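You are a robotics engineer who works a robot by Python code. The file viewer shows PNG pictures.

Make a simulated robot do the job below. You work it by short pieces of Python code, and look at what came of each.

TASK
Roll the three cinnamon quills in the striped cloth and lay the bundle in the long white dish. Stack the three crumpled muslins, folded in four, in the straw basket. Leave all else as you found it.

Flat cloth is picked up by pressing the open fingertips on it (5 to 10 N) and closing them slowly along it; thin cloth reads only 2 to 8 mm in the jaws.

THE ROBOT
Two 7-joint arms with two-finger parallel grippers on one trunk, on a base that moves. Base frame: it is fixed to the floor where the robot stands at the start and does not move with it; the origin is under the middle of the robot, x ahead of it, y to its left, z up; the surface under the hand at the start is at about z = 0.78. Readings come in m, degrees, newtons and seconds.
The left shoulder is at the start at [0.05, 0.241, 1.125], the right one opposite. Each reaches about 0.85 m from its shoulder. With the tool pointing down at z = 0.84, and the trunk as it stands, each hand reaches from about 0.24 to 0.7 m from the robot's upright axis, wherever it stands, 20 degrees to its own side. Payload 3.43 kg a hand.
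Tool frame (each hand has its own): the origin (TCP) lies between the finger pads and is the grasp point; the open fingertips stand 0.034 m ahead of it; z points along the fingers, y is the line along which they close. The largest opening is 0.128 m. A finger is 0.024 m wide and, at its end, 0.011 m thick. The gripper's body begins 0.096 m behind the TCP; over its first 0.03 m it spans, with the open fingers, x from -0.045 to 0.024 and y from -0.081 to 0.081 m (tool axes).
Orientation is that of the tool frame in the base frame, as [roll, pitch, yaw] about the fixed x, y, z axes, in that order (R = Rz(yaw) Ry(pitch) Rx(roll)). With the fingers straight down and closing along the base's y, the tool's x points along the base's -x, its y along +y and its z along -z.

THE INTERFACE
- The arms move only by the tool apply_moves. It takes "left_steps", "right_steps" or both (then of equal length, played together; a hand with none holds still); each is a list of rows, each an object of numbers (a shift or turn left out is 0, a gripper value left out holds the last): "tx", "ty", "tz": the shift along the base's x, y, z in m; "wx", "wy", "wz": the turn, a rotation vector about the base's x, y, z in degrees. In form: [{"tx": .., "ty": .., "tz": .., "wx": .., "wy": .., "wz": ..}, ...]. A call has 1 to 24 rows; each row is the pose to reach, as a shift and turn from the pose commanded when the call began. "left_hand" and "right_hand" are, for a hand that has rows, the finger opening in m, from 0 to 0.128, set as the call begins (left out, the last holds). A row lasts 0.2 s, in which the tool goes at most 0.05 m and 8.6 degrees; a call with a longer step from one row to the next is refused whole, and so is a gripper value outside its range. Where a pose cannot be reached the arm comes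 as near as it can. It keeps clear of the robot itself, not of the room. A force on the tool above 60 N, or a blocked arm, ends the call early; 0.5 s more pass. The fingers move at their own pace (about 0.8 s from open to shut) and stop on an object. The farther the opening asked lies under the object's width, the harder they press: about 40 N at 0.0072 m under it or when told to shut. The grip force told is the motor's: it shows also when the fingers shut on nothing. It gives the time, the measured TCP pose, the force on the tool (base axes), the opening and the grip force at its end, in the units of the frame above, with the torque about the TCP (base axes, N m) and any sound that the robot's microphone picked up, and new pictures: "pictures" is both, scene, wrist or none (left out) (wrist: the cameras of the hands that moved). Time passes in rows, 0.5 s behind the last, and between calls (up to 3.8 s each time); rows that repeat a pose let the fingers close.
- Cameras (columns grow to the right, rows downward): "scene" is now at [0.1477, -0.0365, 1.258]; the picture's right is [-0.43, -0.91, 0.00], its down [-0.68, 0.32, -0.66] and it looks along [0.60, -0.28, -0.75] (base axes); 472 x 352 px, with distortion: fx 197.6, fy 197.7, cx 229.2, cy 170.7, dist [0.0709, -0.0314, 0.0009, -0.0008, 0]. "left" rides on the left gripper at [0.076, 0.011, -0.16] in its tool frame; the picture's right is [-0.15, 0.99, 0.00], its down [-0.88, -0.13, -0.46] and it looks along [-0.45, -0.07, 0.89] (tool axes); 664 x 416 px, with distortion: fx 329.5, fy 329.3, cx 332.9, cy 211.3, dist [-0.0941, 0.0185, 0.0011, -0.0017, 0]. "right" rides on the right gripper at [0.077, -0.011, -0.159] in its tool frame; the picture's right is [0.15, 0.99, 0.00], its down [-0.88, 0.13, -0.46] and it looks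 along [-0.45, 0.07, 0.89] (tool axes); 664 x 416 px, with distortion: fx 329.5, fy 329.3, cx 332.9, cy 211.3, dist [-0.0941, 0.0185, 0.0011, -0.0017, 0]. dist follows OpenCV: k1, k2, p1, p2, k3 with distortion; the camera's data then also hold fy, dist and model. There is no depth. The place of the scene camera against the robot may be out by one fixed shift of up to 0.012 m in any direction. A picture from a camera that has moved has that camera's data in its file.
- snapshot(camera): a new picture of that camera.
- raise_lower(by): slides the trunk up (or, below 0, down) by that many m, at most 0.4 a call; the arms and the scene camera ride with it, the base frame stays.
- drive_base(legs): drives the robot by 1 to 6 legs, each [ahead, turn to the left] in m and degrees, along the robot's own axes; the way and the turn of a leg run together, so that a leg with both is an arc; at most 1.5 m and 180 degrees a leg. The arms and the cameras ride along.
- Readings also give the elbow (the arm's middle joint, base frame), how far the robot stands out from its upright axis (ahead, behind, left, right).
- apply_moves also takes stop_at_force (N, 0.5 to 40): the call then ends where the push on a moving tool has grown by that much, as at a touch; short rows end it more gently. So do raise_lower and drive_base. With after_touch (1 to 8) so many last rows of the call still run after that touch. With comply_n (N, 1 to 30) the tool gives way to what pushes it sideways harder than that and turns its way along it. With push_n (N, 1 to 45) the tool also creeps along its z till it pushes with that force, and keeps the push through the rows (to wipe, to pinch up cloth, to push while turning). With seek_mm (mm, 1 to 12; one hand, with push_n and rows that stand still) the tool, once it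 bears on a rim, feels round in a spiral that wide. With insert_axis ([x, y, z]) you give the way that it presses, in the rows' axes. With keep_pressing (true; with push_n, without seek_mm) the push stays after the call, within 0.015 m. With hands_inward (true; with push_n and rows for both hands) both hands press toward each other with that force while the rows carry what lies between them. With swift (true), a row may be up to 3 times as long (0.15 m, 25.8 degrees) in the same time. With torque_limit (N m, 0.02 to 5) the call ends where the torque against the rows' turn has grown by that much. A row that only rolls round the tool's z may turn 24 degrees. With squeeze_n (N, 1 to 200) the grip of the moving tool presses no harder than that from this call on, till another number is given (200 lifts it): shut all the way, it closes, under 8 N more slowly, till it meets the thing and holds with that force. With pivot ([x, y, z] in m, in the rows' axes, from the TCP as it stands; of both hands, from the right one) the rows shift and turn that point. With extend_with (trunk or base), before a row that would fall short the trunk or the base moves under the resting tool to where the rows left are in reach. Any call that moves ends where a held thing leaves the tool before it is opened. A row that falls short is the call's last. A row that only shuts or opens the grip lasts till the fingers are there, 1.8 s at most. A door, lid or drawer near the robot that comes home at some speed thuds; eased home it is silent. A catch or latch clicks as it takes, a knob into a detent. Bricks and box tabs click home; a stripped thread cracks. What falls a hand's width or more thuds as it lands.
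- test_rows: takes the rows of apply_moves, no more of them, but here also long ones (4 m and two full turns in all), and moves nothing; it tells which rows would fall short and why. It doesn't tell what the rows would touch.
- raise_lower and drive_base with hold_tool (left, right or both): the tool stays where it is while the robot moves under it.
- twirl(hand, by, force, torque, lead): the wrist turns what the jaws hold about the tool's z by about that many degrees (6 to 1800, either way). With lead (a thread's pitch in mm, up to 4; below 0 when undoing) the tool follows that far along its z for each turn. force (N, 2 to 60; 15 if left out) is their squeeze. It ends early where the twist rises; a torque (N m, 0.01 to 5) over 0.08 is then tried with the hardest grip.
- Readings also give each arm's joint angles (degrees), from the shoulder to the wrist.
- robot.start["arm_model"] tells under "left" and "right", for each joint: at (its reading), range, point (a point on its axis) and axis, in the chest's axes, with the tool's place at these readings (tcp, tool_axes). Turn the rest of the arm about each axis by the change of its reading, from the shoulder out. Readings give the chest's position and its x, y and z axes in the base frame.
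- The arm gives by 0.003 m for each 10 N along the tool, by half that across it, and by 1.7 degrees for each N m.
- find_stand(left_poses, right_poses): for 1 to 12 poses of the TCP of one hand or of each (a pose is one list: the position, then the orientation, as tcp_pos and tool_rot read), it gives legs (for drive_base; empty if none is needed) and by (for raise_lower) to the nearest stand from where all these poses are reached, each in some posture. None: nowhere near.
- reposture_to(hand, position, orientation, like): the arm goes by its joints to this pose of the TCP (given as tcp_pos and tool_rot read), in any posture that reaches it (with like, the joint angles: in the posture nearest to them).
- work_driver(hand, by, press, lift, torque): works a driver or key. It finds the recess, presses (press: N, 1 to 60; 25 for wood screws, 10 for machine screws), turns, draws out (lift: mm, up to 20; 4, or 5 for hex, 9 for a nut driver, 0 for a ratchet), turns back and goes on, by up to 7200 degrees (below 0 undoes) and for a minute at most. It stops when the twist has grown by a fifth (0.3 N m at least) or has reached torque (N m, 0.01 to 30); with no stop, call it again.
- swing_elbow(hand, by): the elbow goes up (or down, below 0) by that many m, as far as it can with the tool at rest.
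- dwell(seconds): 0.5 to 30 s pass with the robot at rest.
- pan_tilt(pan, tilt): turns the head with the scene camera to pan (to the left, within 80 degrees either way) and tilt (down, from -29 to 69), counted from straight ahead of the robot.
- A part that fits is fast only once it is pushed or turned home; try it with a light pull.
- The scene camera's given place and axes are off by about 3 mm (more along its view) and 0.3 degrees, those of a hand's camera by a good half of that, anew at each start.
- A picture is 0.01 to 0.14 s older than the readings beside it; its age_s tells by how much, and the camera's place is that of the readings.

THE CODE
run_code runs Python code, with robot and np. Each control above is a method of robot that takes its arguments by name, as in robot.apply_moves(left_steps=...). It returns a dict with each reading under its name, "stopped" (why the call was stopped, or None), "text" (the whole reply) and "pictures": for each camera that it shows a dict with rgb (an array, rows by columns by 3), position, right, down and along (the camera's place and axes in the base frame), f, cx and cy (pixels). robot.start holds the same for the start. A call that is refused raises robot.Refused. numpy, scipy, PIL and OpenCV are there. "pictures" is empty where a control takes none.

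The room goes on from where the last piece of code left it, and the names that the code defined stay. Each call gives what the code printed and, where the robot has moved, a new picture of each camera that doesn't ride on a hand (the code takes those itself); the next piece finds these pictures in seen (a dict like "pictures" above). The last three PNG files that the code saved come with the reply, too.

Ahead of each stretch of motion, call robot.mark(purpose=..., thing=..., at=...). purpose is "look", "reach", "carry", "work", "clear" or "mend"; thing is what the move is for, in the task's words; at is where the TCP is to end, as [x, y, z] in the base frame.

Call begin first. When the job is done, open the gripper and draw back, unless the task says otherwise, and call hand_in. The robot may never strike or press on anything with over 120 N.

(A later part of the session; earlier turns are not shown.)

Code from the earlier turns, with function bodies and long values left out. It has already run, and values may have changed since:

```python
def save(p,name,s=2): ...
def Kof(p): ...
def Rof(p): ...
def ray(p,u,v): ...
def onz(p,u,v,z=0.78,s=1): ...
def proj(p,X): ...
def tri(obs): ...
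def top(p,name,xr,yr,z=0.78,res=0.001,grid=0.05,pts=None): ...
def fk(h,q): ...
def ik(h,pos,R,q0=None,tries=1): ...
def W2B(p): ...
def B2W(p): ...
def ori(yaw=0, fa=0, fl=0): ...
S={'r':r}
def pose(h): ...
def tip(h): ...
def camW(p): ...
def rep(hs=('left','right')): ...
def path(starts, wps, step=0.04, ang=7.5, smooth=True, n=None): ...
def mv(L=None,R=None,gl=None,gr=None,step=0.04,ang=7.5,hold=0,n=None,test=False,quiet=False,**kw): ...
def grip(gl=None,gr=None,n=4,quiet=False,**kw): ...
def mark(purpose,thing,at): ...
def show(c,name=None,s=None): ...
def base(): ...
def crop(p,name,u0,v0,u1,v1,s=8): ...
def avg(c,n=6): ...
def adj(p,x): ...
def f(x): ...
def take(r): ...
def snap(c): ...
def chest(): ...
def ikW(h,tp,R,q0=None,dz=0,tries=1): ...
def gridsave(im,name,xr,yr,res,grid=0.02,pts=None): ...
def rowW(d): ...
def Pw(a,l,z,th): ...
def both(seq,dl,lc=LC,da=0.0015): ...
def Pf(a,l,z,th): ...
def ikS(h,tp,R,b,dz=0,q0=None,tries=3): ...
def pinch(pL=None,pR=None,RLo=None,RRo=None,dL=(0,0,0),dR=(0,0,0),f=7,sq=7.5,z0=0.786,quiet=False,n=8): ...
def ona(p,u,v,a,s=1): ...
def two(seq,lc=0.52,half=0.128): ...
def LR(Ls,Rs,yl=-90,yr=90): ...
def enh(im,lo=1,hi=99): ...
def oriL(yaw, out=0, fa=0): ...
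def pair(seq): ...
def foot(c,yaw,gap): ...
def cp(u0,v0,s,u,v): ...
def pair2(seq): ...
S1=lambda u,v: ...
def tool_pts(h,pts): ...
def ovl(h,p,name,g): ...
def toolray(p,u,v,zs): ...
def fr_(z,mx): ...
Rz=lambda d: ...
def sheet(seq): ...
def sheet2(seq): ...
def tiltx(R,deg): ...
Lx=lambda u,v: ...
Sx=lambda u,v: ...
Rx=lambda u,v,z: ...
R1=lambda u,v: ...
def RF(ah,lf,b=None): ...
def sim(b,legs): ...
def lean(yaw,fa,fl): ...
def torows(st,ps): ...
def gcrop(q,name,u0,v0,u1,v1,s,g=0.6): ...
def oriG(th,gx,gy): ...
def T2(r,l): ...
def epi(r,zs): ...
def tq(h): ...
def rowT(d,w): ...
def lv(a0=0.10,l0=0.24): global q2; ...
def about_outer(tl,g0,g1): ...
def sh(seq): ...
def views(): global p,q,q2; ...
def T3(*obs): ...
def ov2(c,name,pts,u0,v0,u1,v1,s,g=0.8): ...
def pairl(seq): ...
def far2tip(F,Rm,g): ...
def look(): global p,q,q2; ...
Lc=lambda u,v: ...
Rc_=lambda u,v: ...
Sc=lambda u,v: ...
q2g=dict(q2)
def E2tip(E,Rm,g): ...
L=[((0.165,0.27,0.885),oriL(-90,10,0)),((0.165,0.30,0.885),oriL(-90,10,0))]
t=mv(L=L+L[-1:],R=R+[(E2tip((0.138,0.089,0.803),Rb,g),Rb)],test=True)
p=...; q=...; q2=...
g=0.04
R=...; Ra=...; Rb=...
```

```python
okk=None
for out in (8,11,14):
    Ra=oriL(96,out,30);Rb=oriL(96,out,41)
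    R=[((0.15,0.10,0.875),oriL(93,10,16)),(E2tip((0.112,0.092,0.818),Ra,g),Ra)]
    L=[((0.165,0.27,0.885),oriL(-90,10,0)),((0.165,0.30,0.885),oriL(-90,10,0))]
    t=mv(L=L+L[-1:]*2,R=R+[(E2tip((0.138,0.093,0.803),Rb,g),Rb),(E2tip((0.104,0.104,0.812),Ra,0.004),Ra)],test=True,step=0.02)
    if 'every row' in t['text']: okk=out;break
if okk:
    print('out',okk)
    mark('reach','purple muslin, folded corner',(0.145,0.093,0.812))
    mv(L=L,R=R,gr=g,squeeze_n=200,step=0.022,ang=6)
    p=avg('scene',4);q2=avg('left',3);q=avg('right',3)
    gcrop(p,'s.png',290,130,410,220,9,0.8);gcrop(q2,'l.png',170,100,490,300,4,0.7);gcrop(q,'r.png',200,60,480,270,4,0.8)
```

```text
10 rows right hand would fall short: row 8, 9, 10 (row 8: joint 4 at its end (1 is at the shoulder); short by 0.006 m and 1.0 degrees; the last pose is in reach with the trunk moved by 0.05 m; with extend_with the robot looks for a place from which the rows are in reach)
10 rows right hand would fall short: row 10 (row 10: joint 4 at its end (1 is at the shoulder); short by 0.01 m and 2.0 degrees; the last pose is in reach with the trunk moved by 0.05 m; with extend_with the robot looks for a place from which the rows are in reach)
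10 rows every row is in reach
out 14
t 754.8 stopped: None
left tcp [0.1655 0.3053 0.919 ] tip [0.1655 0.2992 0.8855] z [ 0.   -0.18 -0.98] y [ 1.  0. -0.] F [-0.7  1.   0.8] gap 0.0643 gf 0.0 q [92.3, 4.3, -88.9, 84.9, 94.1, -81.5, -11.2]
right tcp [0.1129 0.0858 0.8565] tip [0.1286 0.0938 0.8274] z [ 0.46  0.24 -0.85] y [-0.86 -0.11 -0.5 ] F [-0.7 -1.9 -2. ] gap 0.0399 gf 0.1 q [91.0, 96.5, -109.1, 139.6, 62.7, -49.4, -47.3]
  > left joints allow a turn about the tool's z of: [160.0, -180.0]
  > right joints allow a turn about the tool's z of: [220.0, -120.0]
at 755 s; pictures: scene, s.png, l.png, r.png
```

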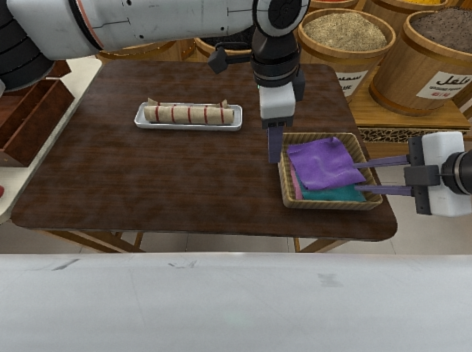

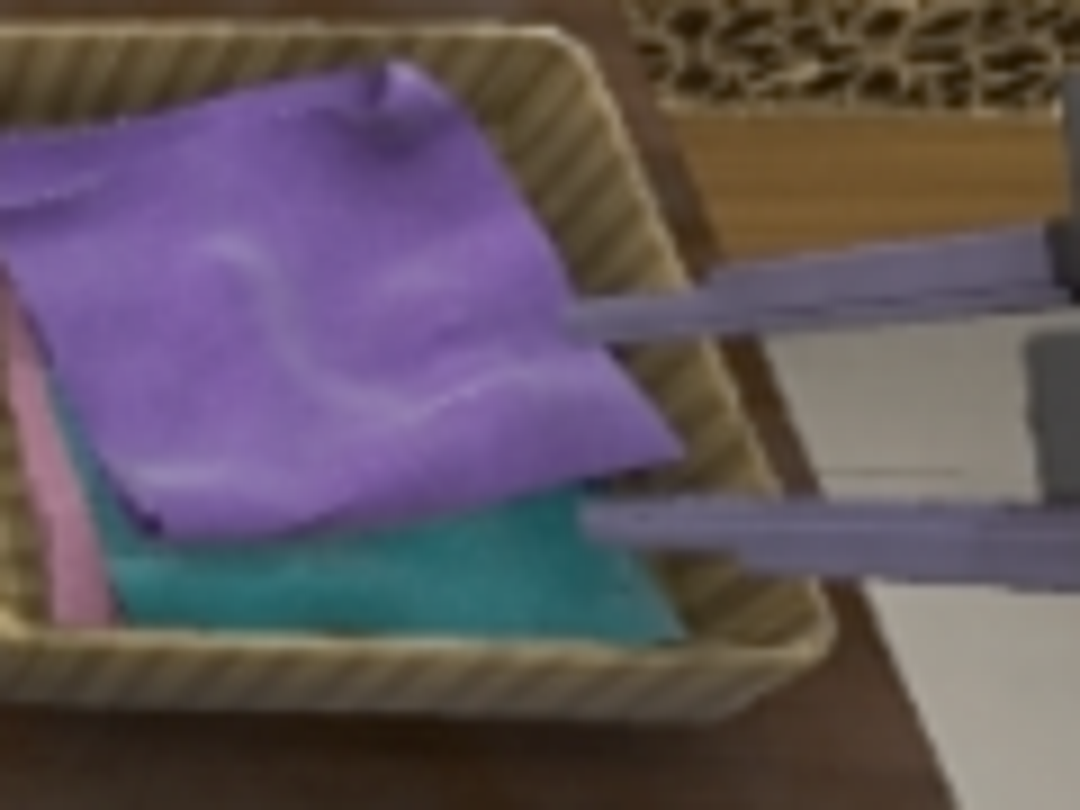

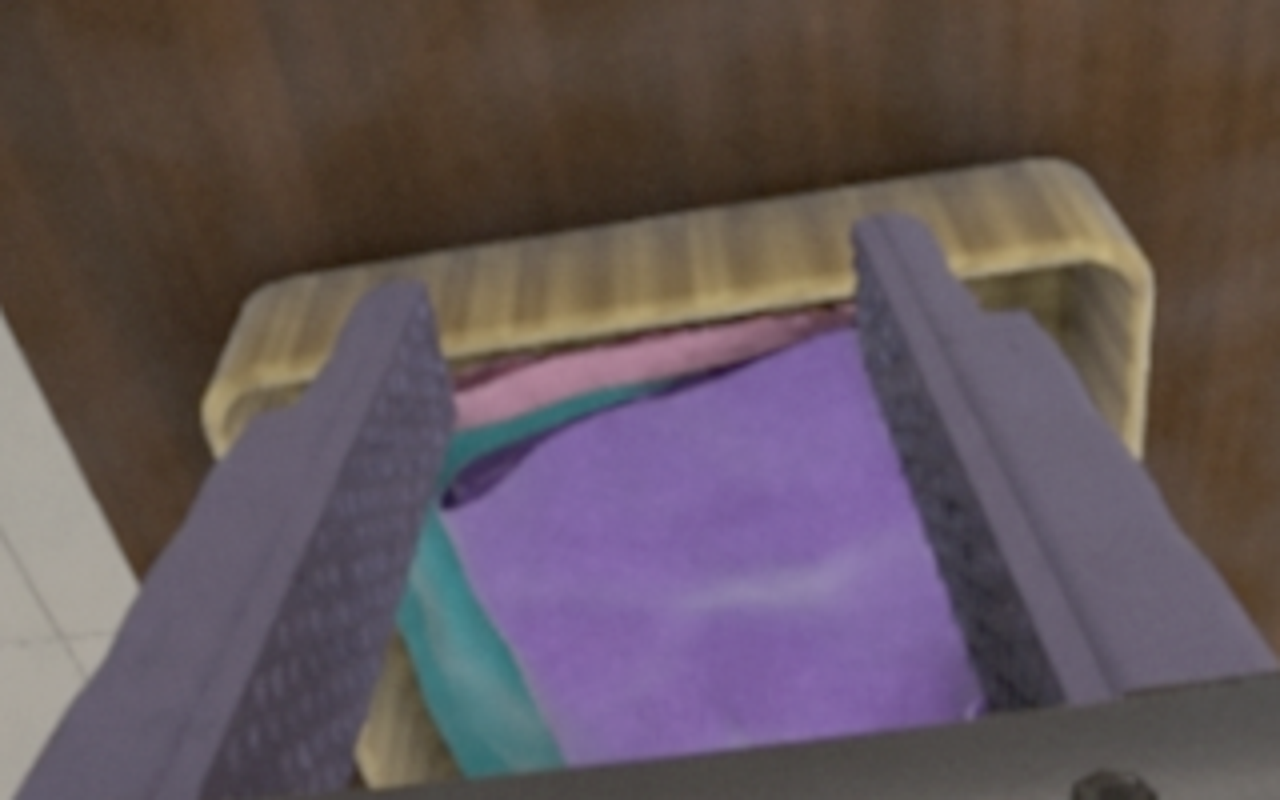

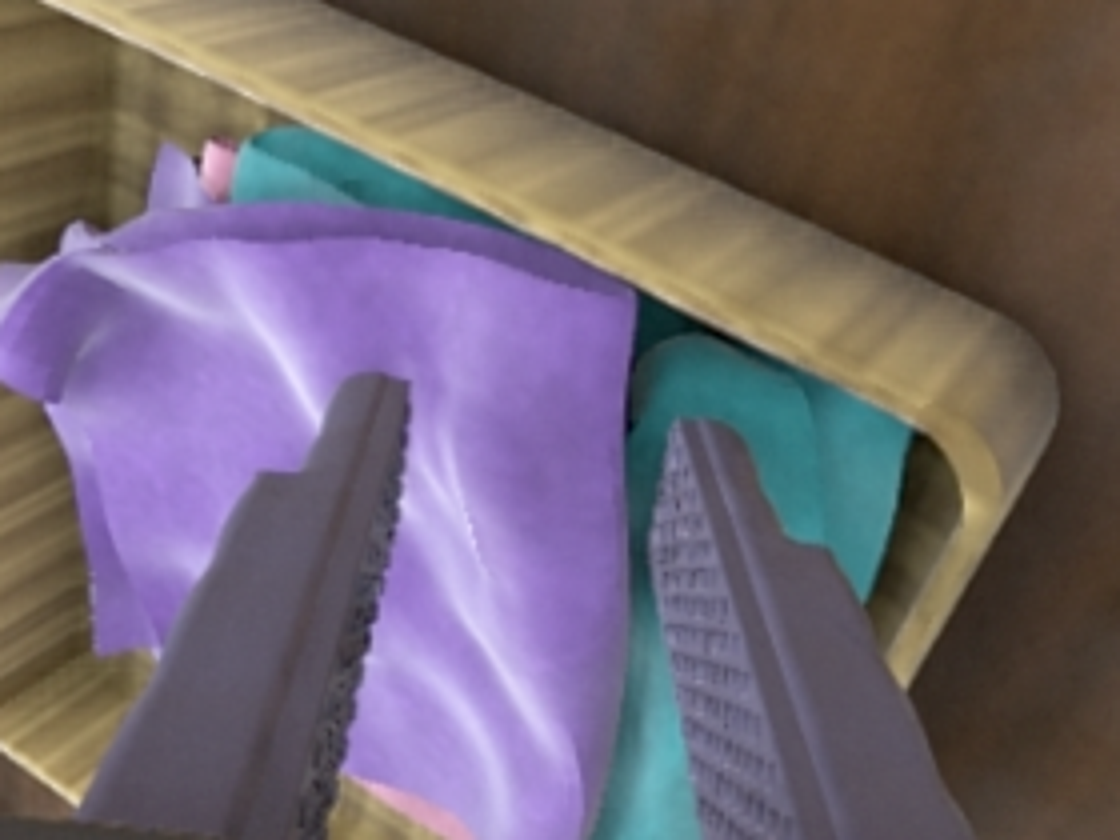

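```python
print('corner',T3((q,cp(200,60,4,635,290)),(p,cp(290,130,9,683,457))))
for z in (0.808,0.815):
    print(z,'right cam fold',[onz(q,*cp(200,60,4,u,v),z).round(3)[:2] for u,v in((632,360),(629,450),(628,600))])
    print(z,'scene fold',[onz(p,*cp(290,130,9,u,v),z).round(3)[:2] for u,v in((620,470),(560,485),(470,505))])
for z in (0.80,0.808):
    print(z,'teal hump',[onz(q,*cp(200,60,4,u,v),z).round(3)[:2] for u,v in((636,380),(690,335),(795,375),(825,530))])
print(q['position'])
P,Rc=pose('right');E=tip('right')+Rc[:,1]*0.02
print([(E+Rc[:,0]*s+Rc[:,1]*t_).round(4) for s in(-0.012,0.012) for t_ in(0,0.011)])
```

```text
corner (array([0.1277, 0.0632, 0.8114]), array([0.0002, 0.0002]))
0.808 right cam fold [array([0.125, 0.076]), array([0.121, 0.091]), array([0.111, 0.119])]
0.808 scene fold [array([0.125, 0.079]), array([0.12 , 0.096]), array([0.113, 0.121])]
0.815 right cam fold [array([0.123, 0.072]), array([0.119, 0.087]), array([0.11 , 0.113])]
0.815 scene fold [array([0.121, 0.084]), array([0.116, 0.101]), array([0.109, 0.126])]
0.8 teal hump [array([0.126, 0.083]), array([0.12 , 0.071]), array([0.102, 0.069]), array([0.087, 0.091])]
0.808 teal hump [array([0.124, 0.079]), array([0.118, 0.067]), array([0.1  , 0.065]), array([0.086, 0.086])]
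[ 0.06452578 -0.02461917  0.9858    ]
[array([0.1089, 0.1033, 0.8194]), array([0.0994, 0.1021, 0.8139]), array([0.1139, 0.0801, 0.8157]), array([0.1044, 0.0789, 0.8102])]
at 755 s; pictures: none, as the robot has not moved
```

```python
Rm=oriL(97,14,35);Rb=oriL(97,14,41)
R=[(E2tip((0.1165,0.091,0.803),Rm,g),Rm),(E2tip((0.131,0.0935,0.8015),Rb,g),Rb)]
t=mv(R=R,test=True,step=0.008)
if 'every row' in t['text']:
    mv(R=R,step=0.007,ang=4)
    p=avg('scene',4);q=avg('right',3)
    gcrop(p,'s.png',290,130,410,220,9,0.8);gcrop(q,'r.png',200,60,480,270,4,0.8)
```

```text
5 rows every row is in reach
t 756.3 stopped: None
right tcp [0.1257 0.088  0.8403] tip [0.1466 0.0963 0.8148] z [ 0.61  0.24 -0.75] y [-0.75 -0.12 -0.65] F [-3.1 -1.1 -1.7] gap 0.0398 gf 0.0 q [86.8, 97.4, -116.7, 140.3, 36.4, -37.1, -34.8]
  > right joints allow a turn about the tool's z of: [210.0, -140.0]
at 756 s; pictures: scene, s.png, r.png
```

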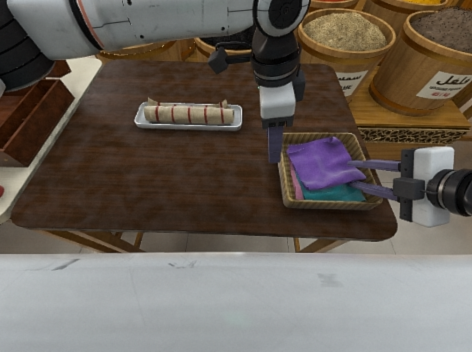

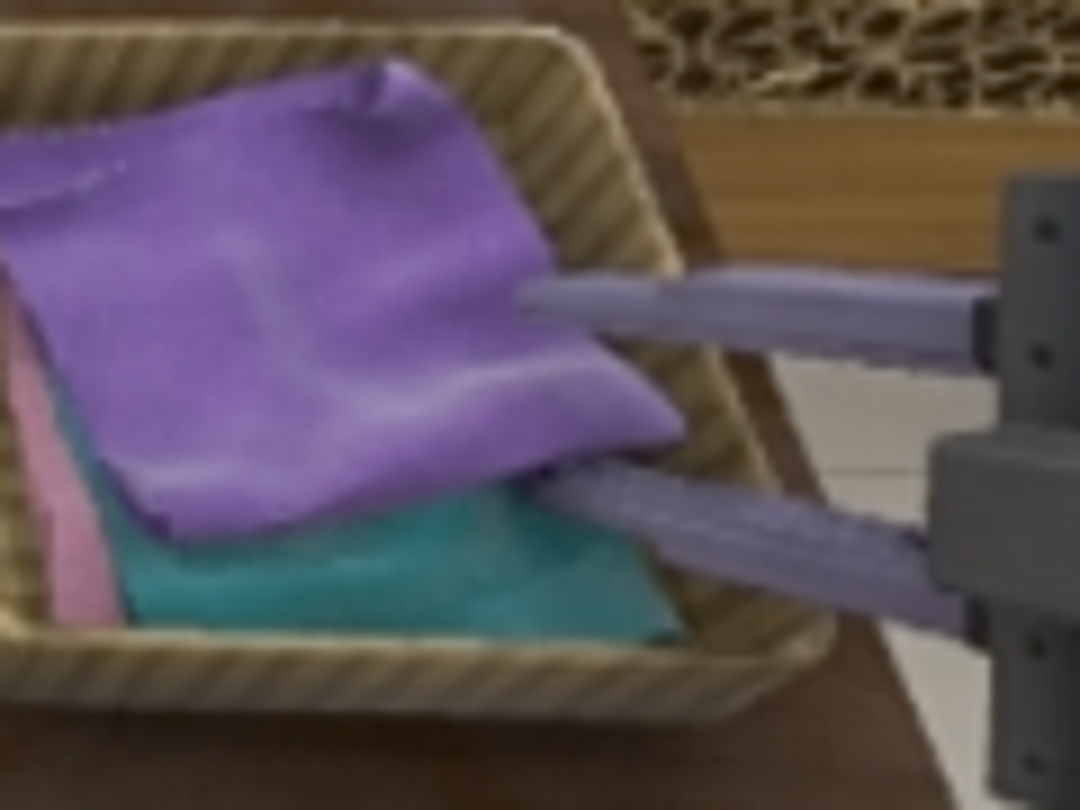

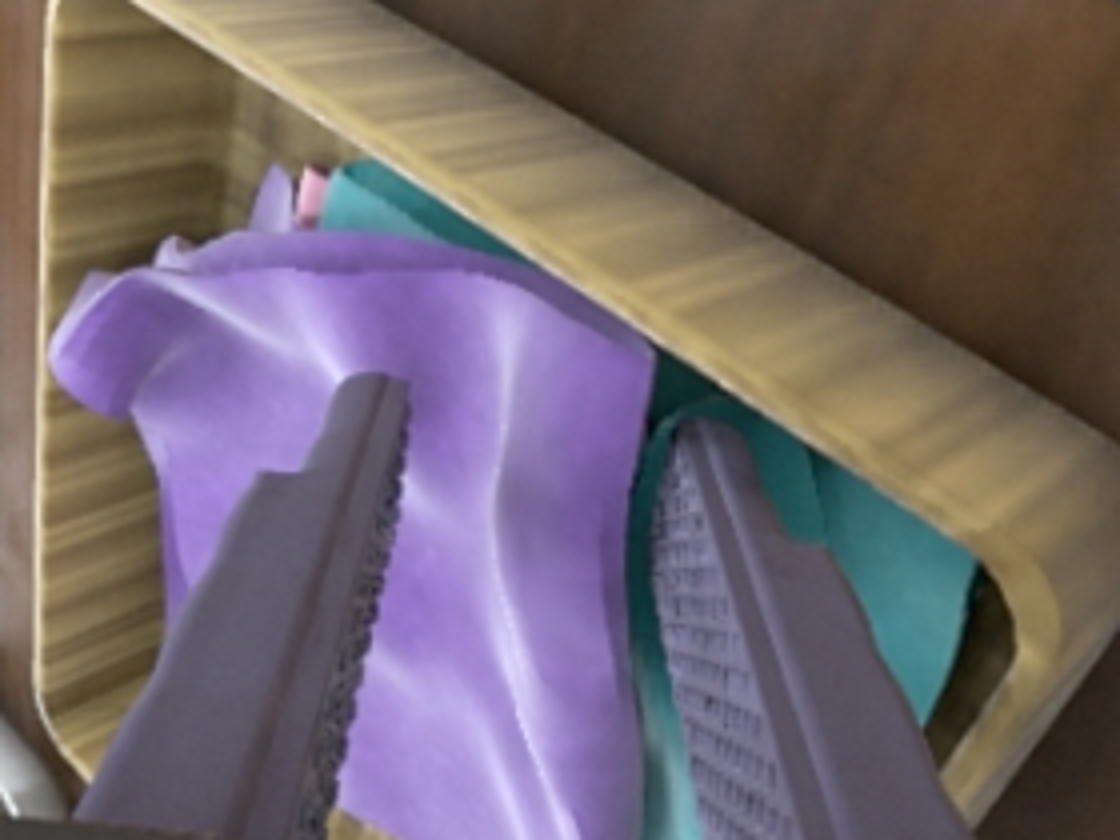

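```python
P,Rc=pose('right')
fr=[0,.08,.24,.42,.6,.77,.92,1,1,1]
rows=[rowW(Rc[:,1]*0.0175*k-Rc[:,2]*0.0025*min(1,k*3)) for k in fr]
take(robot.apply_moves(right_steps=rows,right_hand=0.0,squeeze_n=20));rep(['right'])
p=avg('scene',4);q=avg('right',3)
gcrop(p,'s.png',290,130,410,220,9,0.8);gcrop(q,'r.png',200,60,480,270,4,0.8)
```

```text
t 760.0 stopped: None
right tcp [0.1108 0.0852 0.8307] tip [0.1317 0.0934 0.8052] z [ 0.61  0.24 -0.75] y [-0.75 -0.12 -0.65] F [-1.  -0.4 -1. ] gap 0.0033 gf 22.3 q [87.1, 99.9, -120.5, 141.4, 32.2, -35.4, -34.1]
  > right joints allow a turn about the tool's z of: [220.0, -140.0]
at 760 s; pictures: scene, s.png, r.png
```

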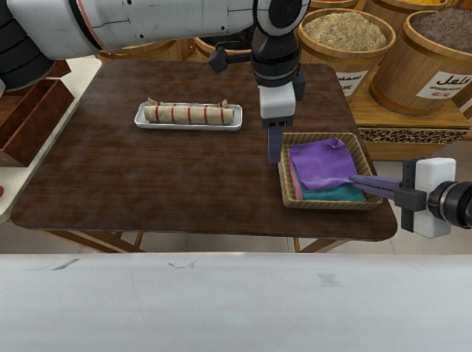

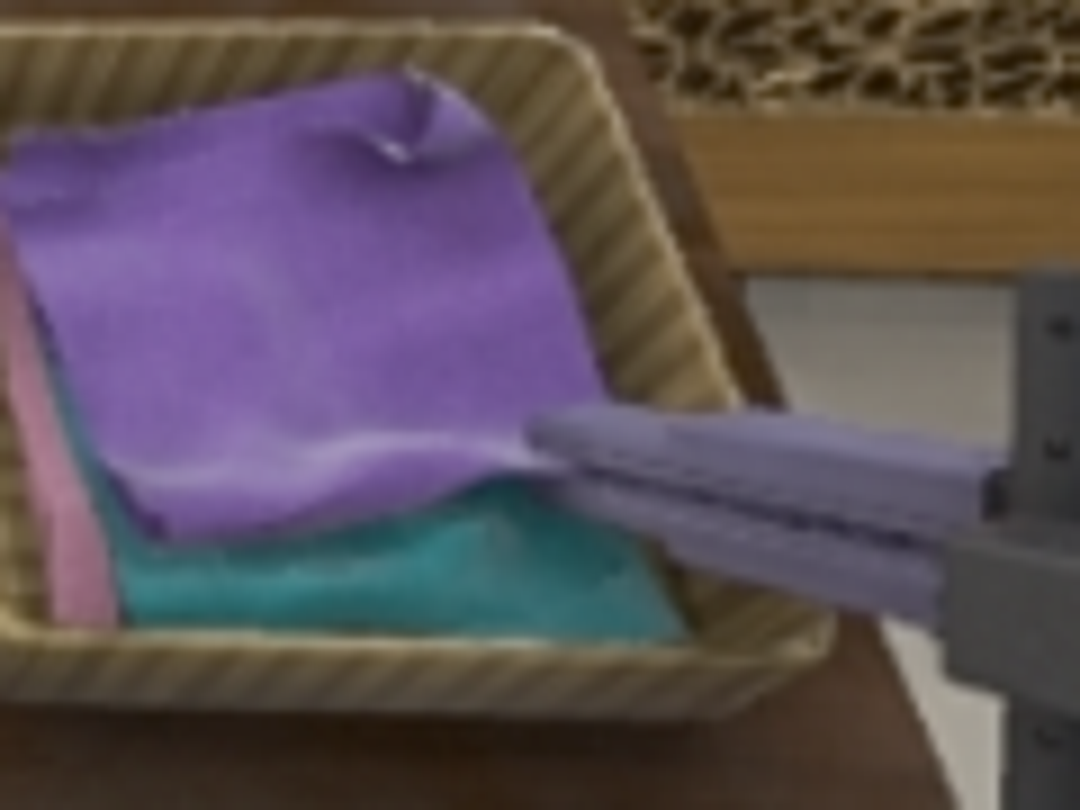

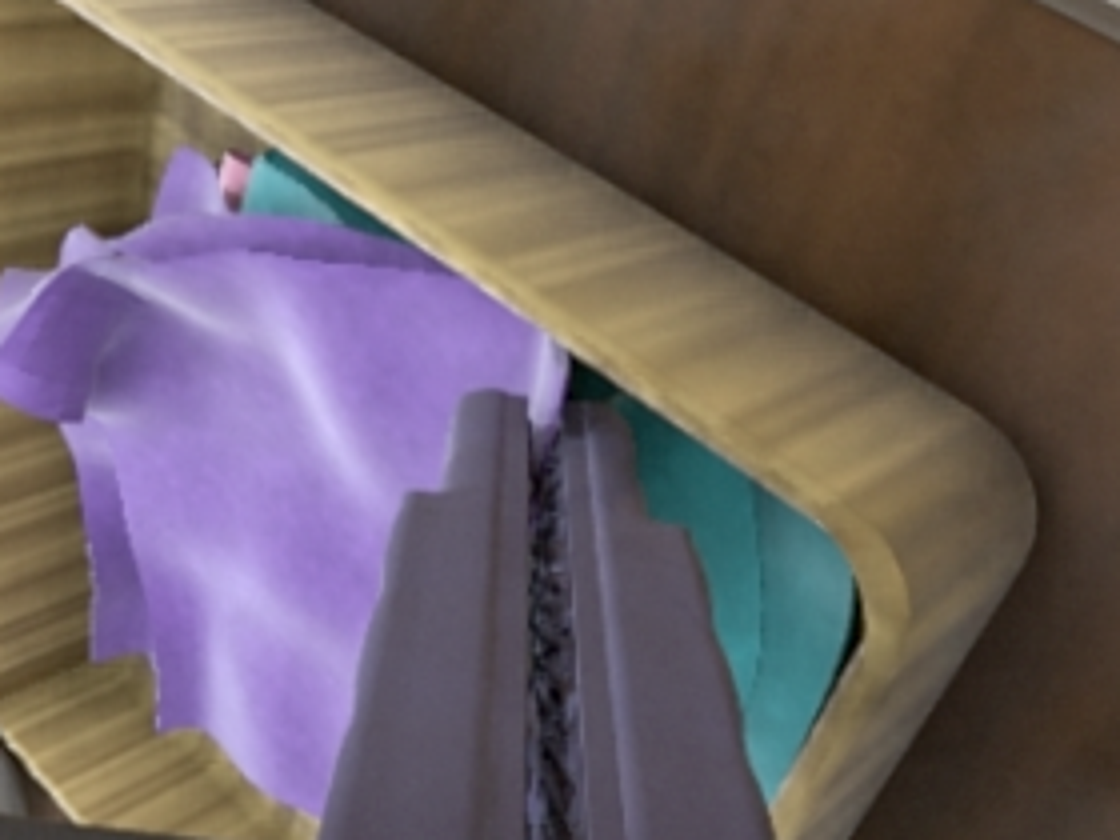

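```python
R=[((0.116,0.097,0.8055),oriL(94,14,32)),((0.101,0.103,0.814),oriL(90,14,22))]
t=mv(R=R,test=True,step=0.008)
if 'every row' in t['text']:
    mark('carry','purple muslin: square it on the stack',R[-1][0])
    mv(R=R,step=0.006,ang=4)
    p=avg('scene',4);q2=avg('left',3);q=avg('right',3)
    gcrop(p,'s.png',270,120,400,220,9,0.8);gcrop(q2,'l.png',170,100,490,300,4,0.7);gcrop(q,'r.png',140,60,460,270,4,0.8)
```

```text
6 rows every row is in reach
t 761.7 stopped: None
right tcp [0.0889 0.0948 0.8441] tip [0.1011 0.1031 0.8134] z [ 0.36  0.24 -0.9 ] y [-0.93 -0.   -0.37] F [-1.2 -1.1 -2.6] gap 0.0033 gf 21.3 q [89.6, 95.0, -108.2, 140.1, 67.9, -53.5, -41.1]
  > right joints allow a turn about the tool's z of: [210.0, -130.0]
at 762 s; pictures: scene, s.png, l.png, r.png
```

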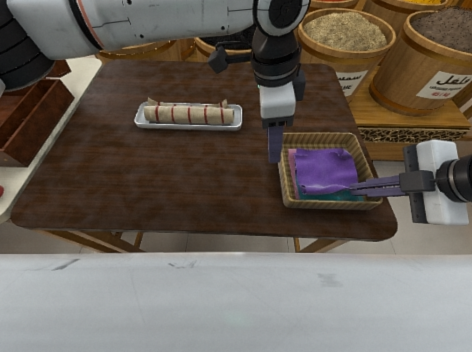

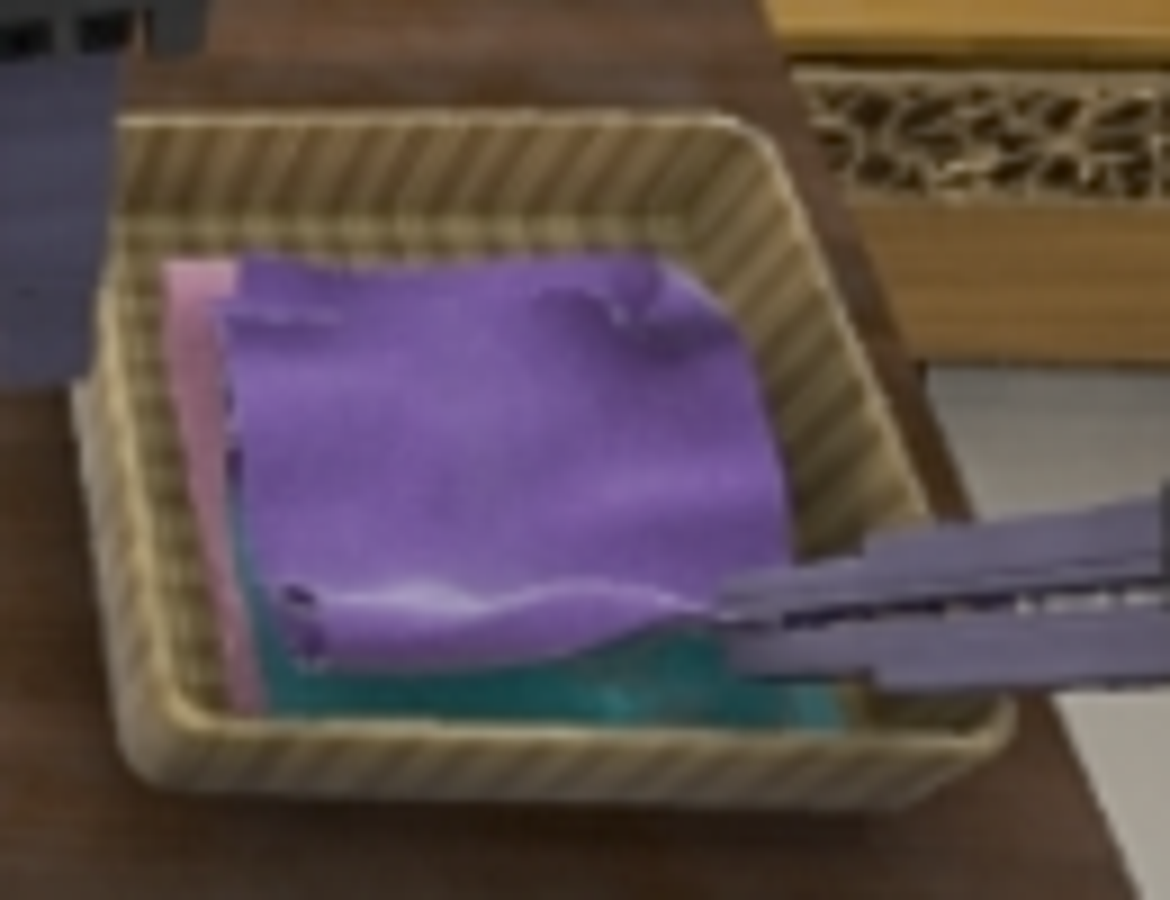

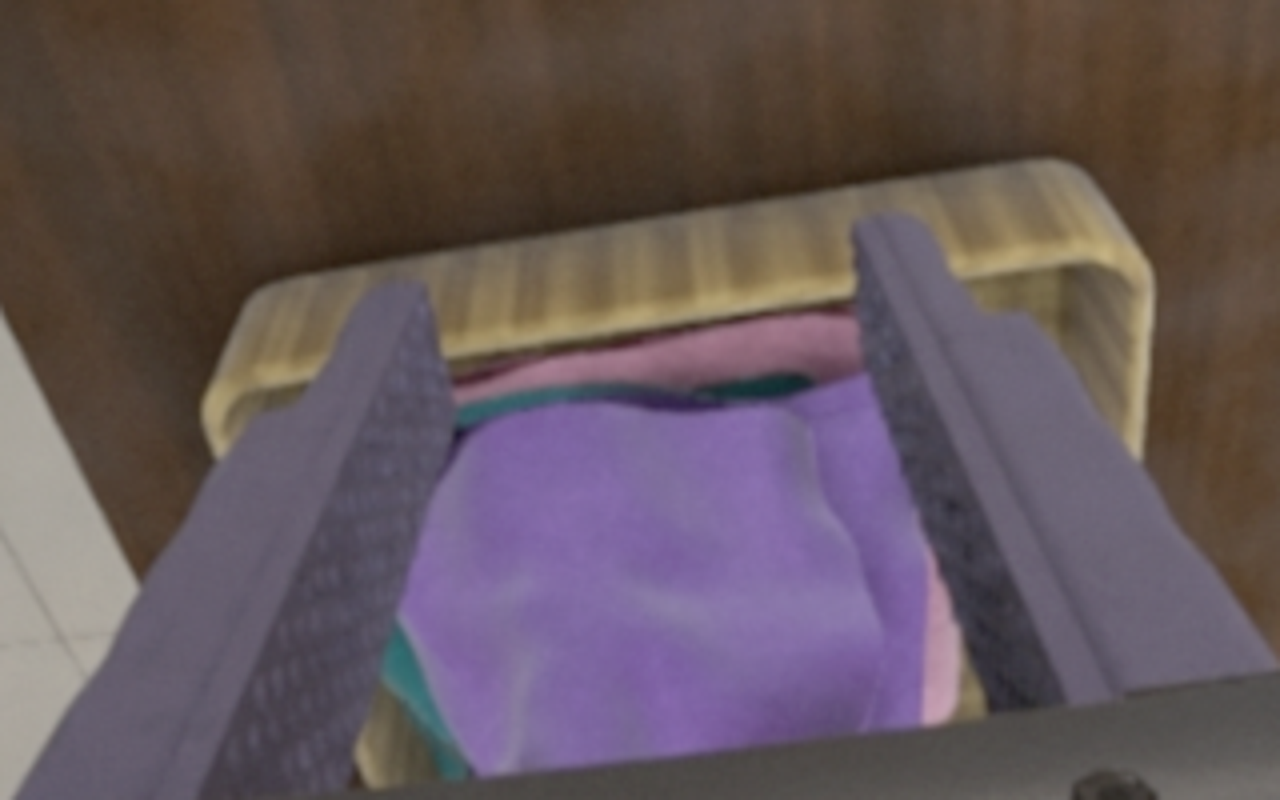

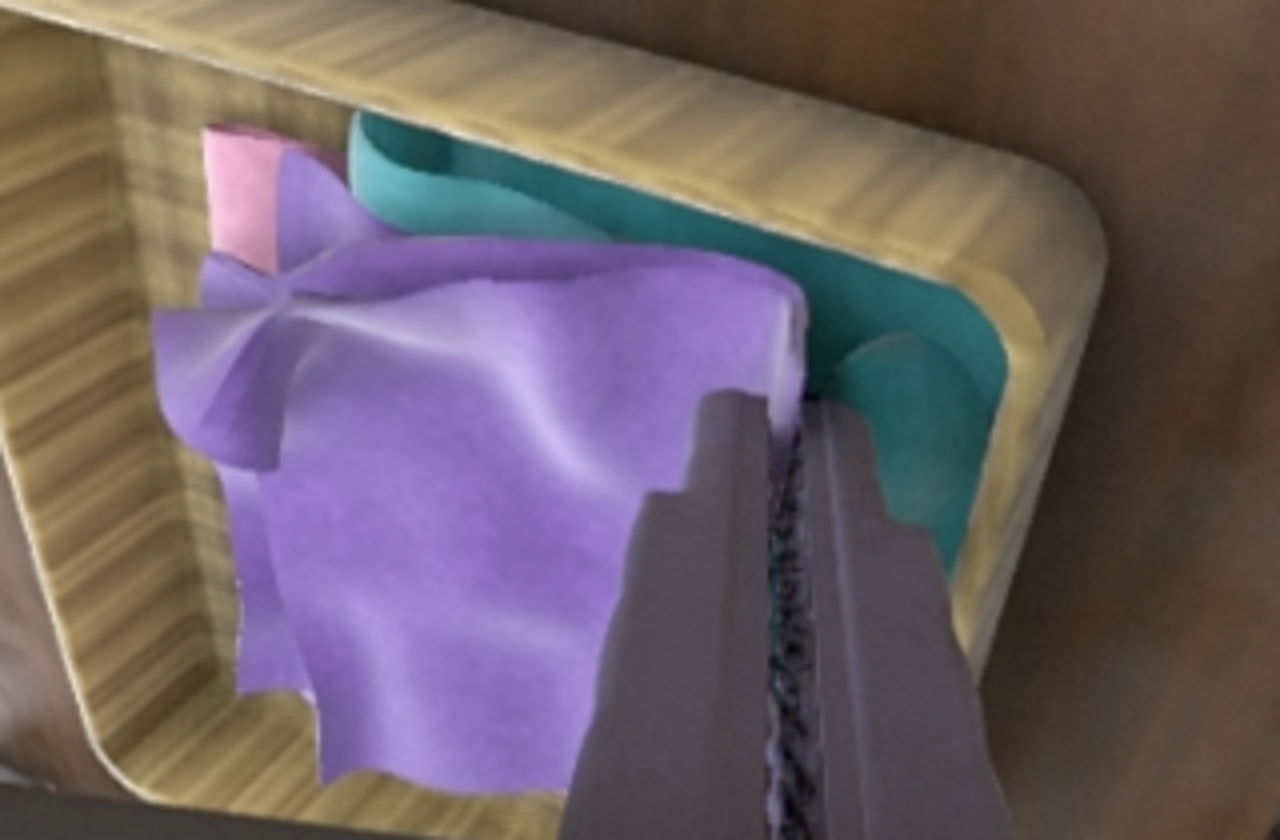

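```python
P,Rc=pose('right');tr=tip('right')
mark('clear','purple muslin',(0.14,0.10,0.89))
fr=[0,0.6,1]
take(robot.apply_moves(right_steps=[rowW(-Rc[:,1]*0.009*k) for k in fr],right_hand=0.026,squeeze_n=200))
tr=tip('right')
mv(R=[(tr+[-0.012,-0.004,0.03],oriL(90,14,18)),((0.14,0.10,0.89),oriL(90,12,4))],gr=0.026,step=0.02)
look()
```

```text
t 765.2 stopped: None
right tcp [0.1374 0.0929 0.9237] tip [0.1397 0.1    0.8905] z [ 0.07  0.21 -0.98] y [-1.    0.   -0.07] F [-0.4  1.  -1.1] gap 0.0262 gf 0.1 q [101.4, 76.8, -98.2, 119.4, 99.6, -79.9, -46.1]
  > right joints allow a turn about the tool's z of: [210.0, -120.0]
at 765 s; pictures: scene, s.png, l.png, r.png
```

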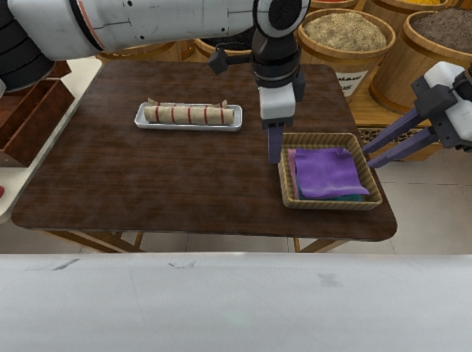

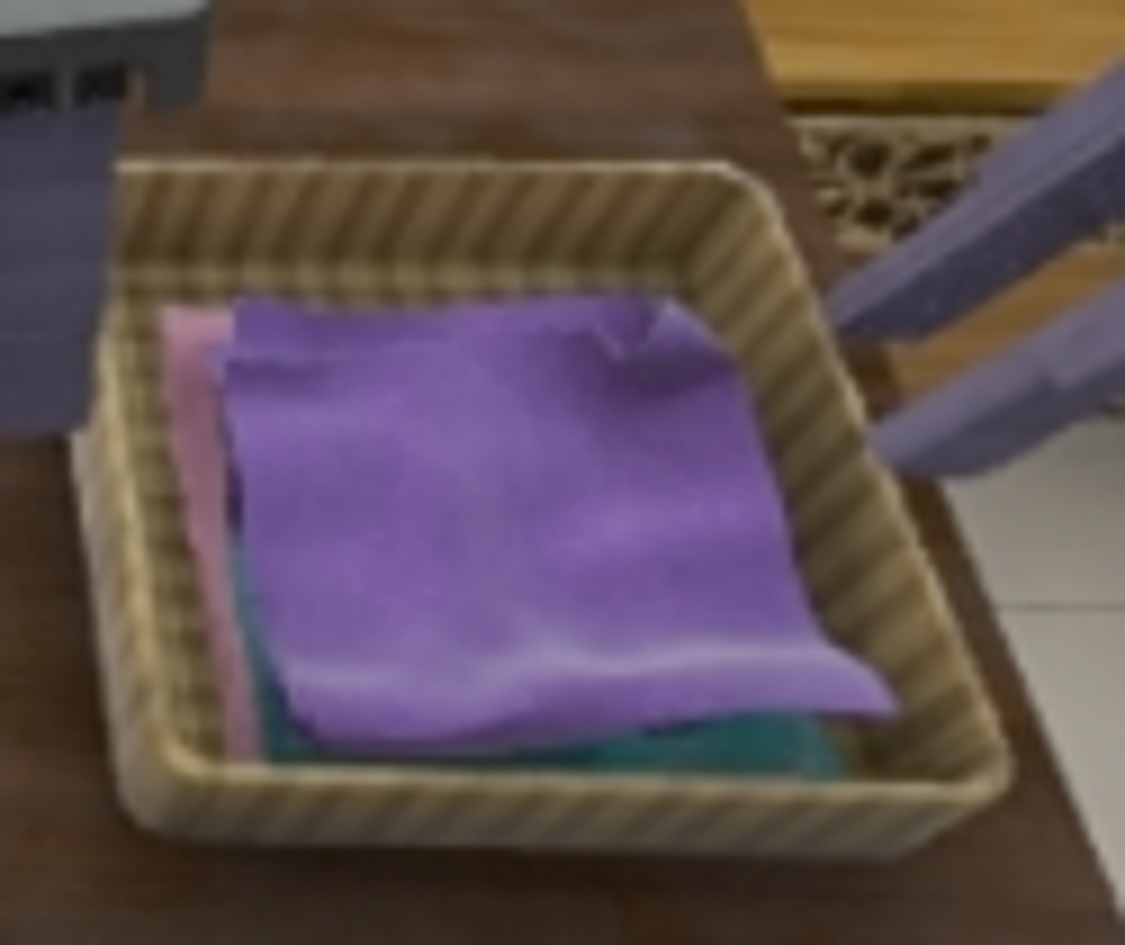

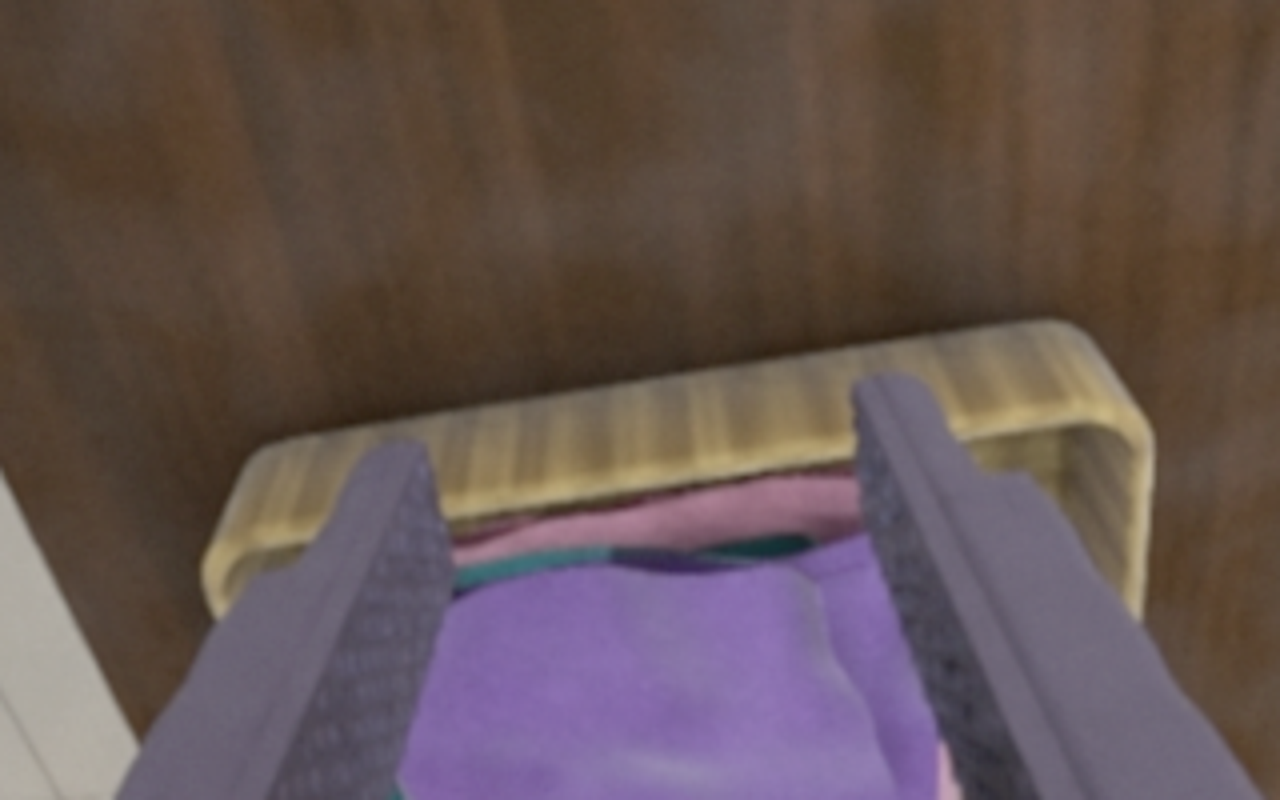

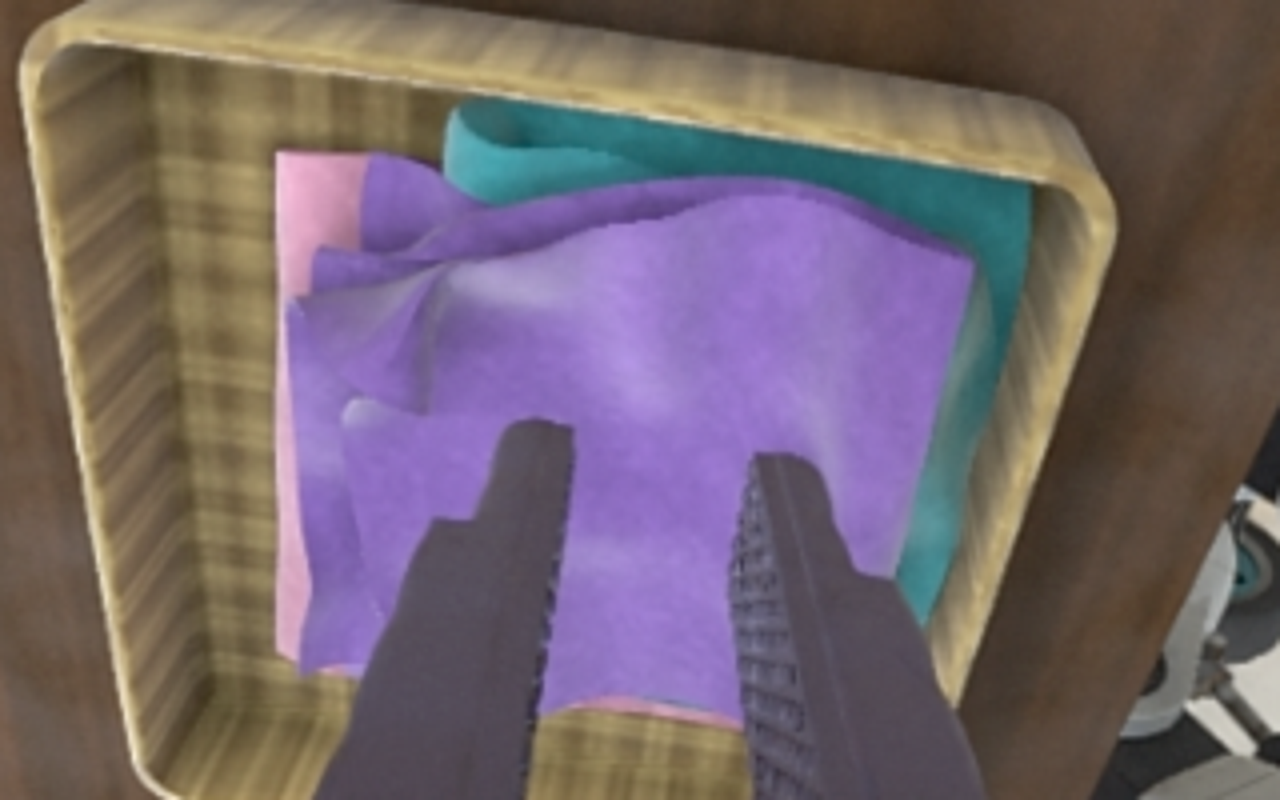

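```python
q2g=dict(q2);q2g['rgb']=(255*(q2['rgb']/255)**0.7).astype(np.uint8)
top(q2g,'l.png',(0.05,0.28),(0.04,0.28),z=0.80,res=0.00025,grid=0.02)
top(q,'r.png',(0.05,0.28),(0.04,0.28),z=0.80,res=0.00025,grid=0.02)
top(p,'s.png',(0.05,0.28),(0.04,0.28),z=0.803,res=0.00025,grid=0.02)
print('fold right',T3(Rc_(975,262),Sc(895,712)))
print('L3 corner',T3(Rc_(300,673),Sc(238,298)))
print('upper right end',T3(Rc_(288,298),Sc(668,297)))
print('L4 corner',T3(Lc(795,567),Sc(215,350)))
```

```text
fold right (array([0.0875, 0.0737, 0.8218]), array([0.0002, 0.0002]))
L3 corner (array([0.2241, 0.2161, 0.8121]), array([0.0012, 0.0012]))
upper right end (array([0.2155, 0.1005, 0.8308]), array([0.001, 0.001]))
L4 corner (array([0.1895, 0.2355, 0.8304]), array([0.0029, 0.0029]))
at 765 s; pictures: l.png, r.png, s.png
```

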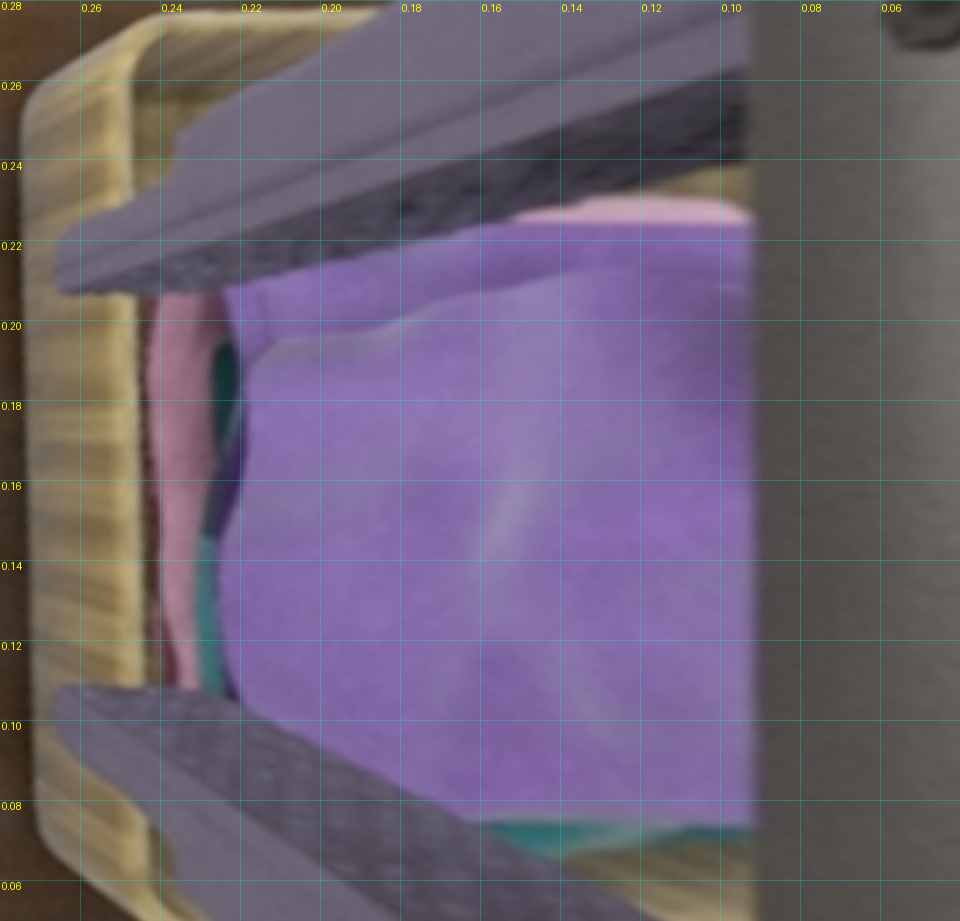

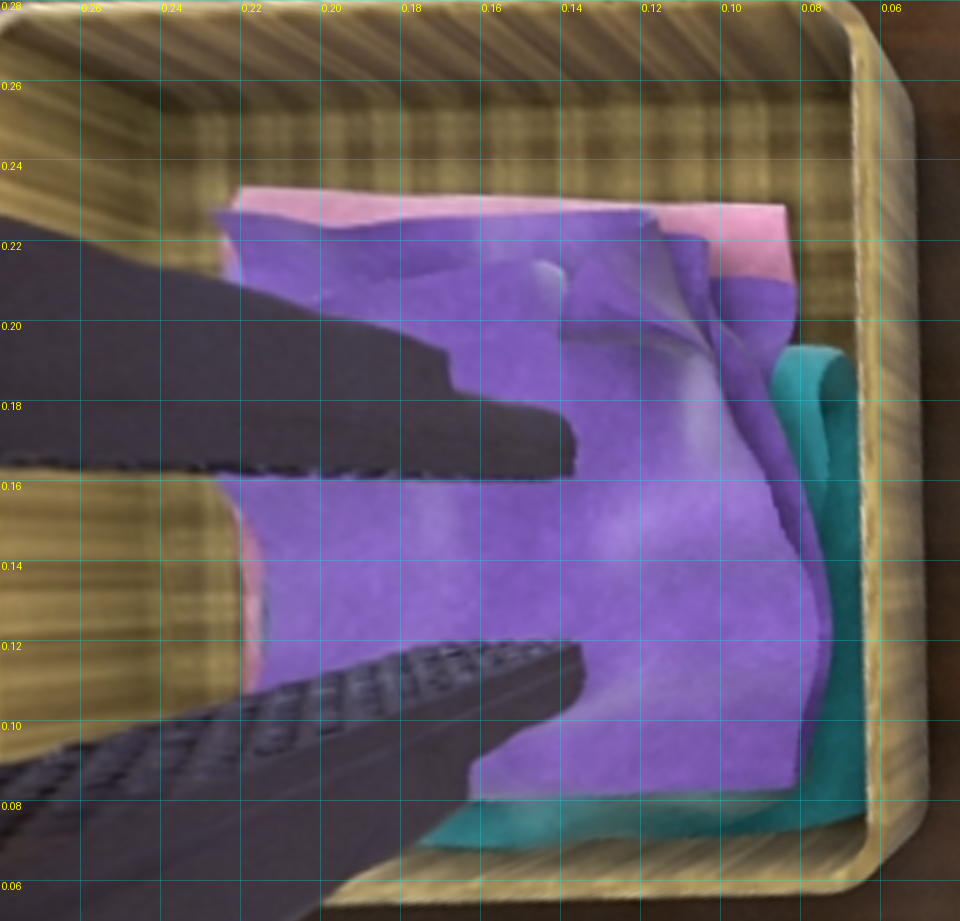

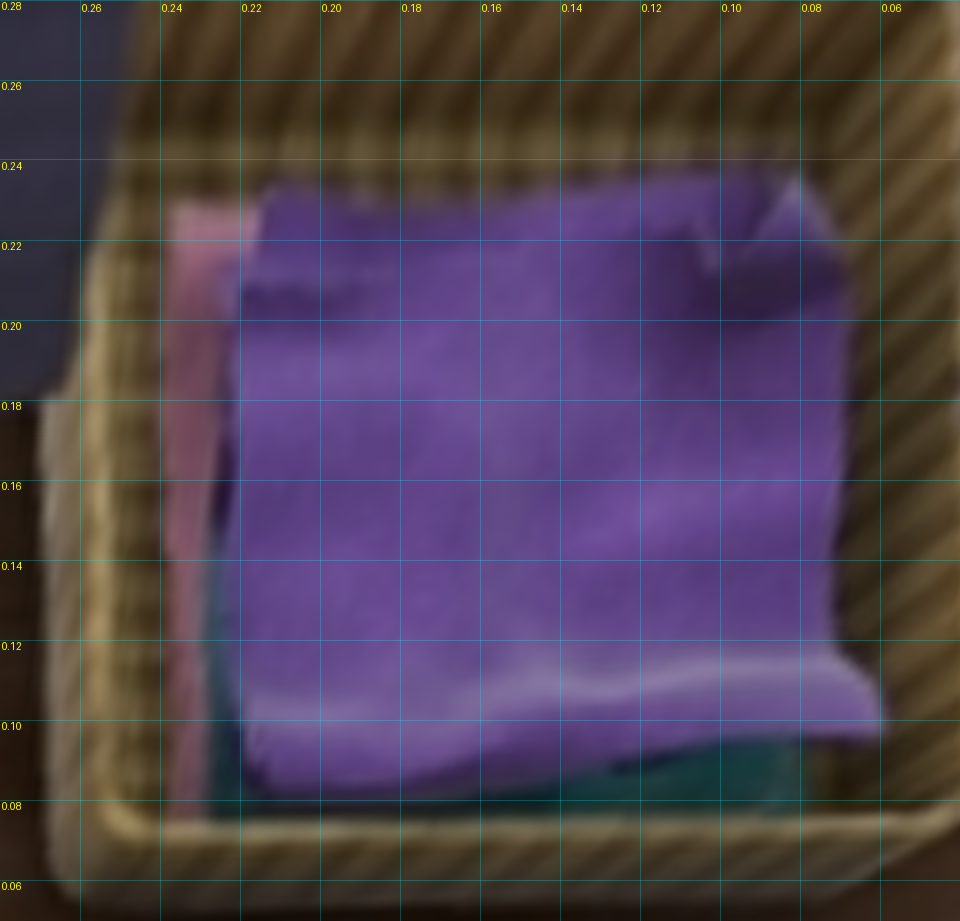

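```python
L=[((0.14,0.34,0.96),oriL(-90,10,0)),((0.08,0.47,1.01),oriL(-85,8,0))]
R=[((0.12,0.09,0.96),oriL(90,12,2)),((0.08,0.06,1.01),oriL(90,10,0))]
t=mv(L=L,R=R,test=True)
if 'every row' in t['text']:
    mark('clear','hands away from the basket',L[-1][0])
    mv(L=L,R=R,gl=0.08,gr=0.08,step=0.035)
    p=avg('scene',4);q2=avg('left',3);q=avg('right',3)
    gcrop(p,'s.png',0,20,472,260,3,0.85);gcrop(q2,'l.png',0,0,664,416,2,0.7);gcrop(q,'r.png',0,0,664,416,2,0.8)
```

```text
8 rows every row is in reach
t 767.2 stopped: None
left tcp [0.0791 0.4754 1.0438] tip [0.0797 0.4704 1.0102] z [ 0.02 -0.15 -0.99] y [1.   0.08 0.  ] F [ 0.4  1.9 -0.1] gap 0.0803 gf 0.1 q [103.7, 35.3, -75.6, 117.3, 110.7, -95.7, -1.1]
right tcp [0.0795 0.054  1.0434] tip [0.0796 0.0599 1.0099] z [ 0.    0.17 -0.98] y [-1. -0. -0.] F [-0.1 -0.4 -3. ] gap 0.08 gf 0.2 q [113.5, 81.5, -85.7, 118.8, 114.7, -105.1, -45.1]
  > left joints allow a turn about the tool's z of: [170.0, -210.0]
  > right joints allow a turn about the tool's z of: [210.0, -120.0]
at 767 s; pictures: scene, s.png, l.png, r.png
```

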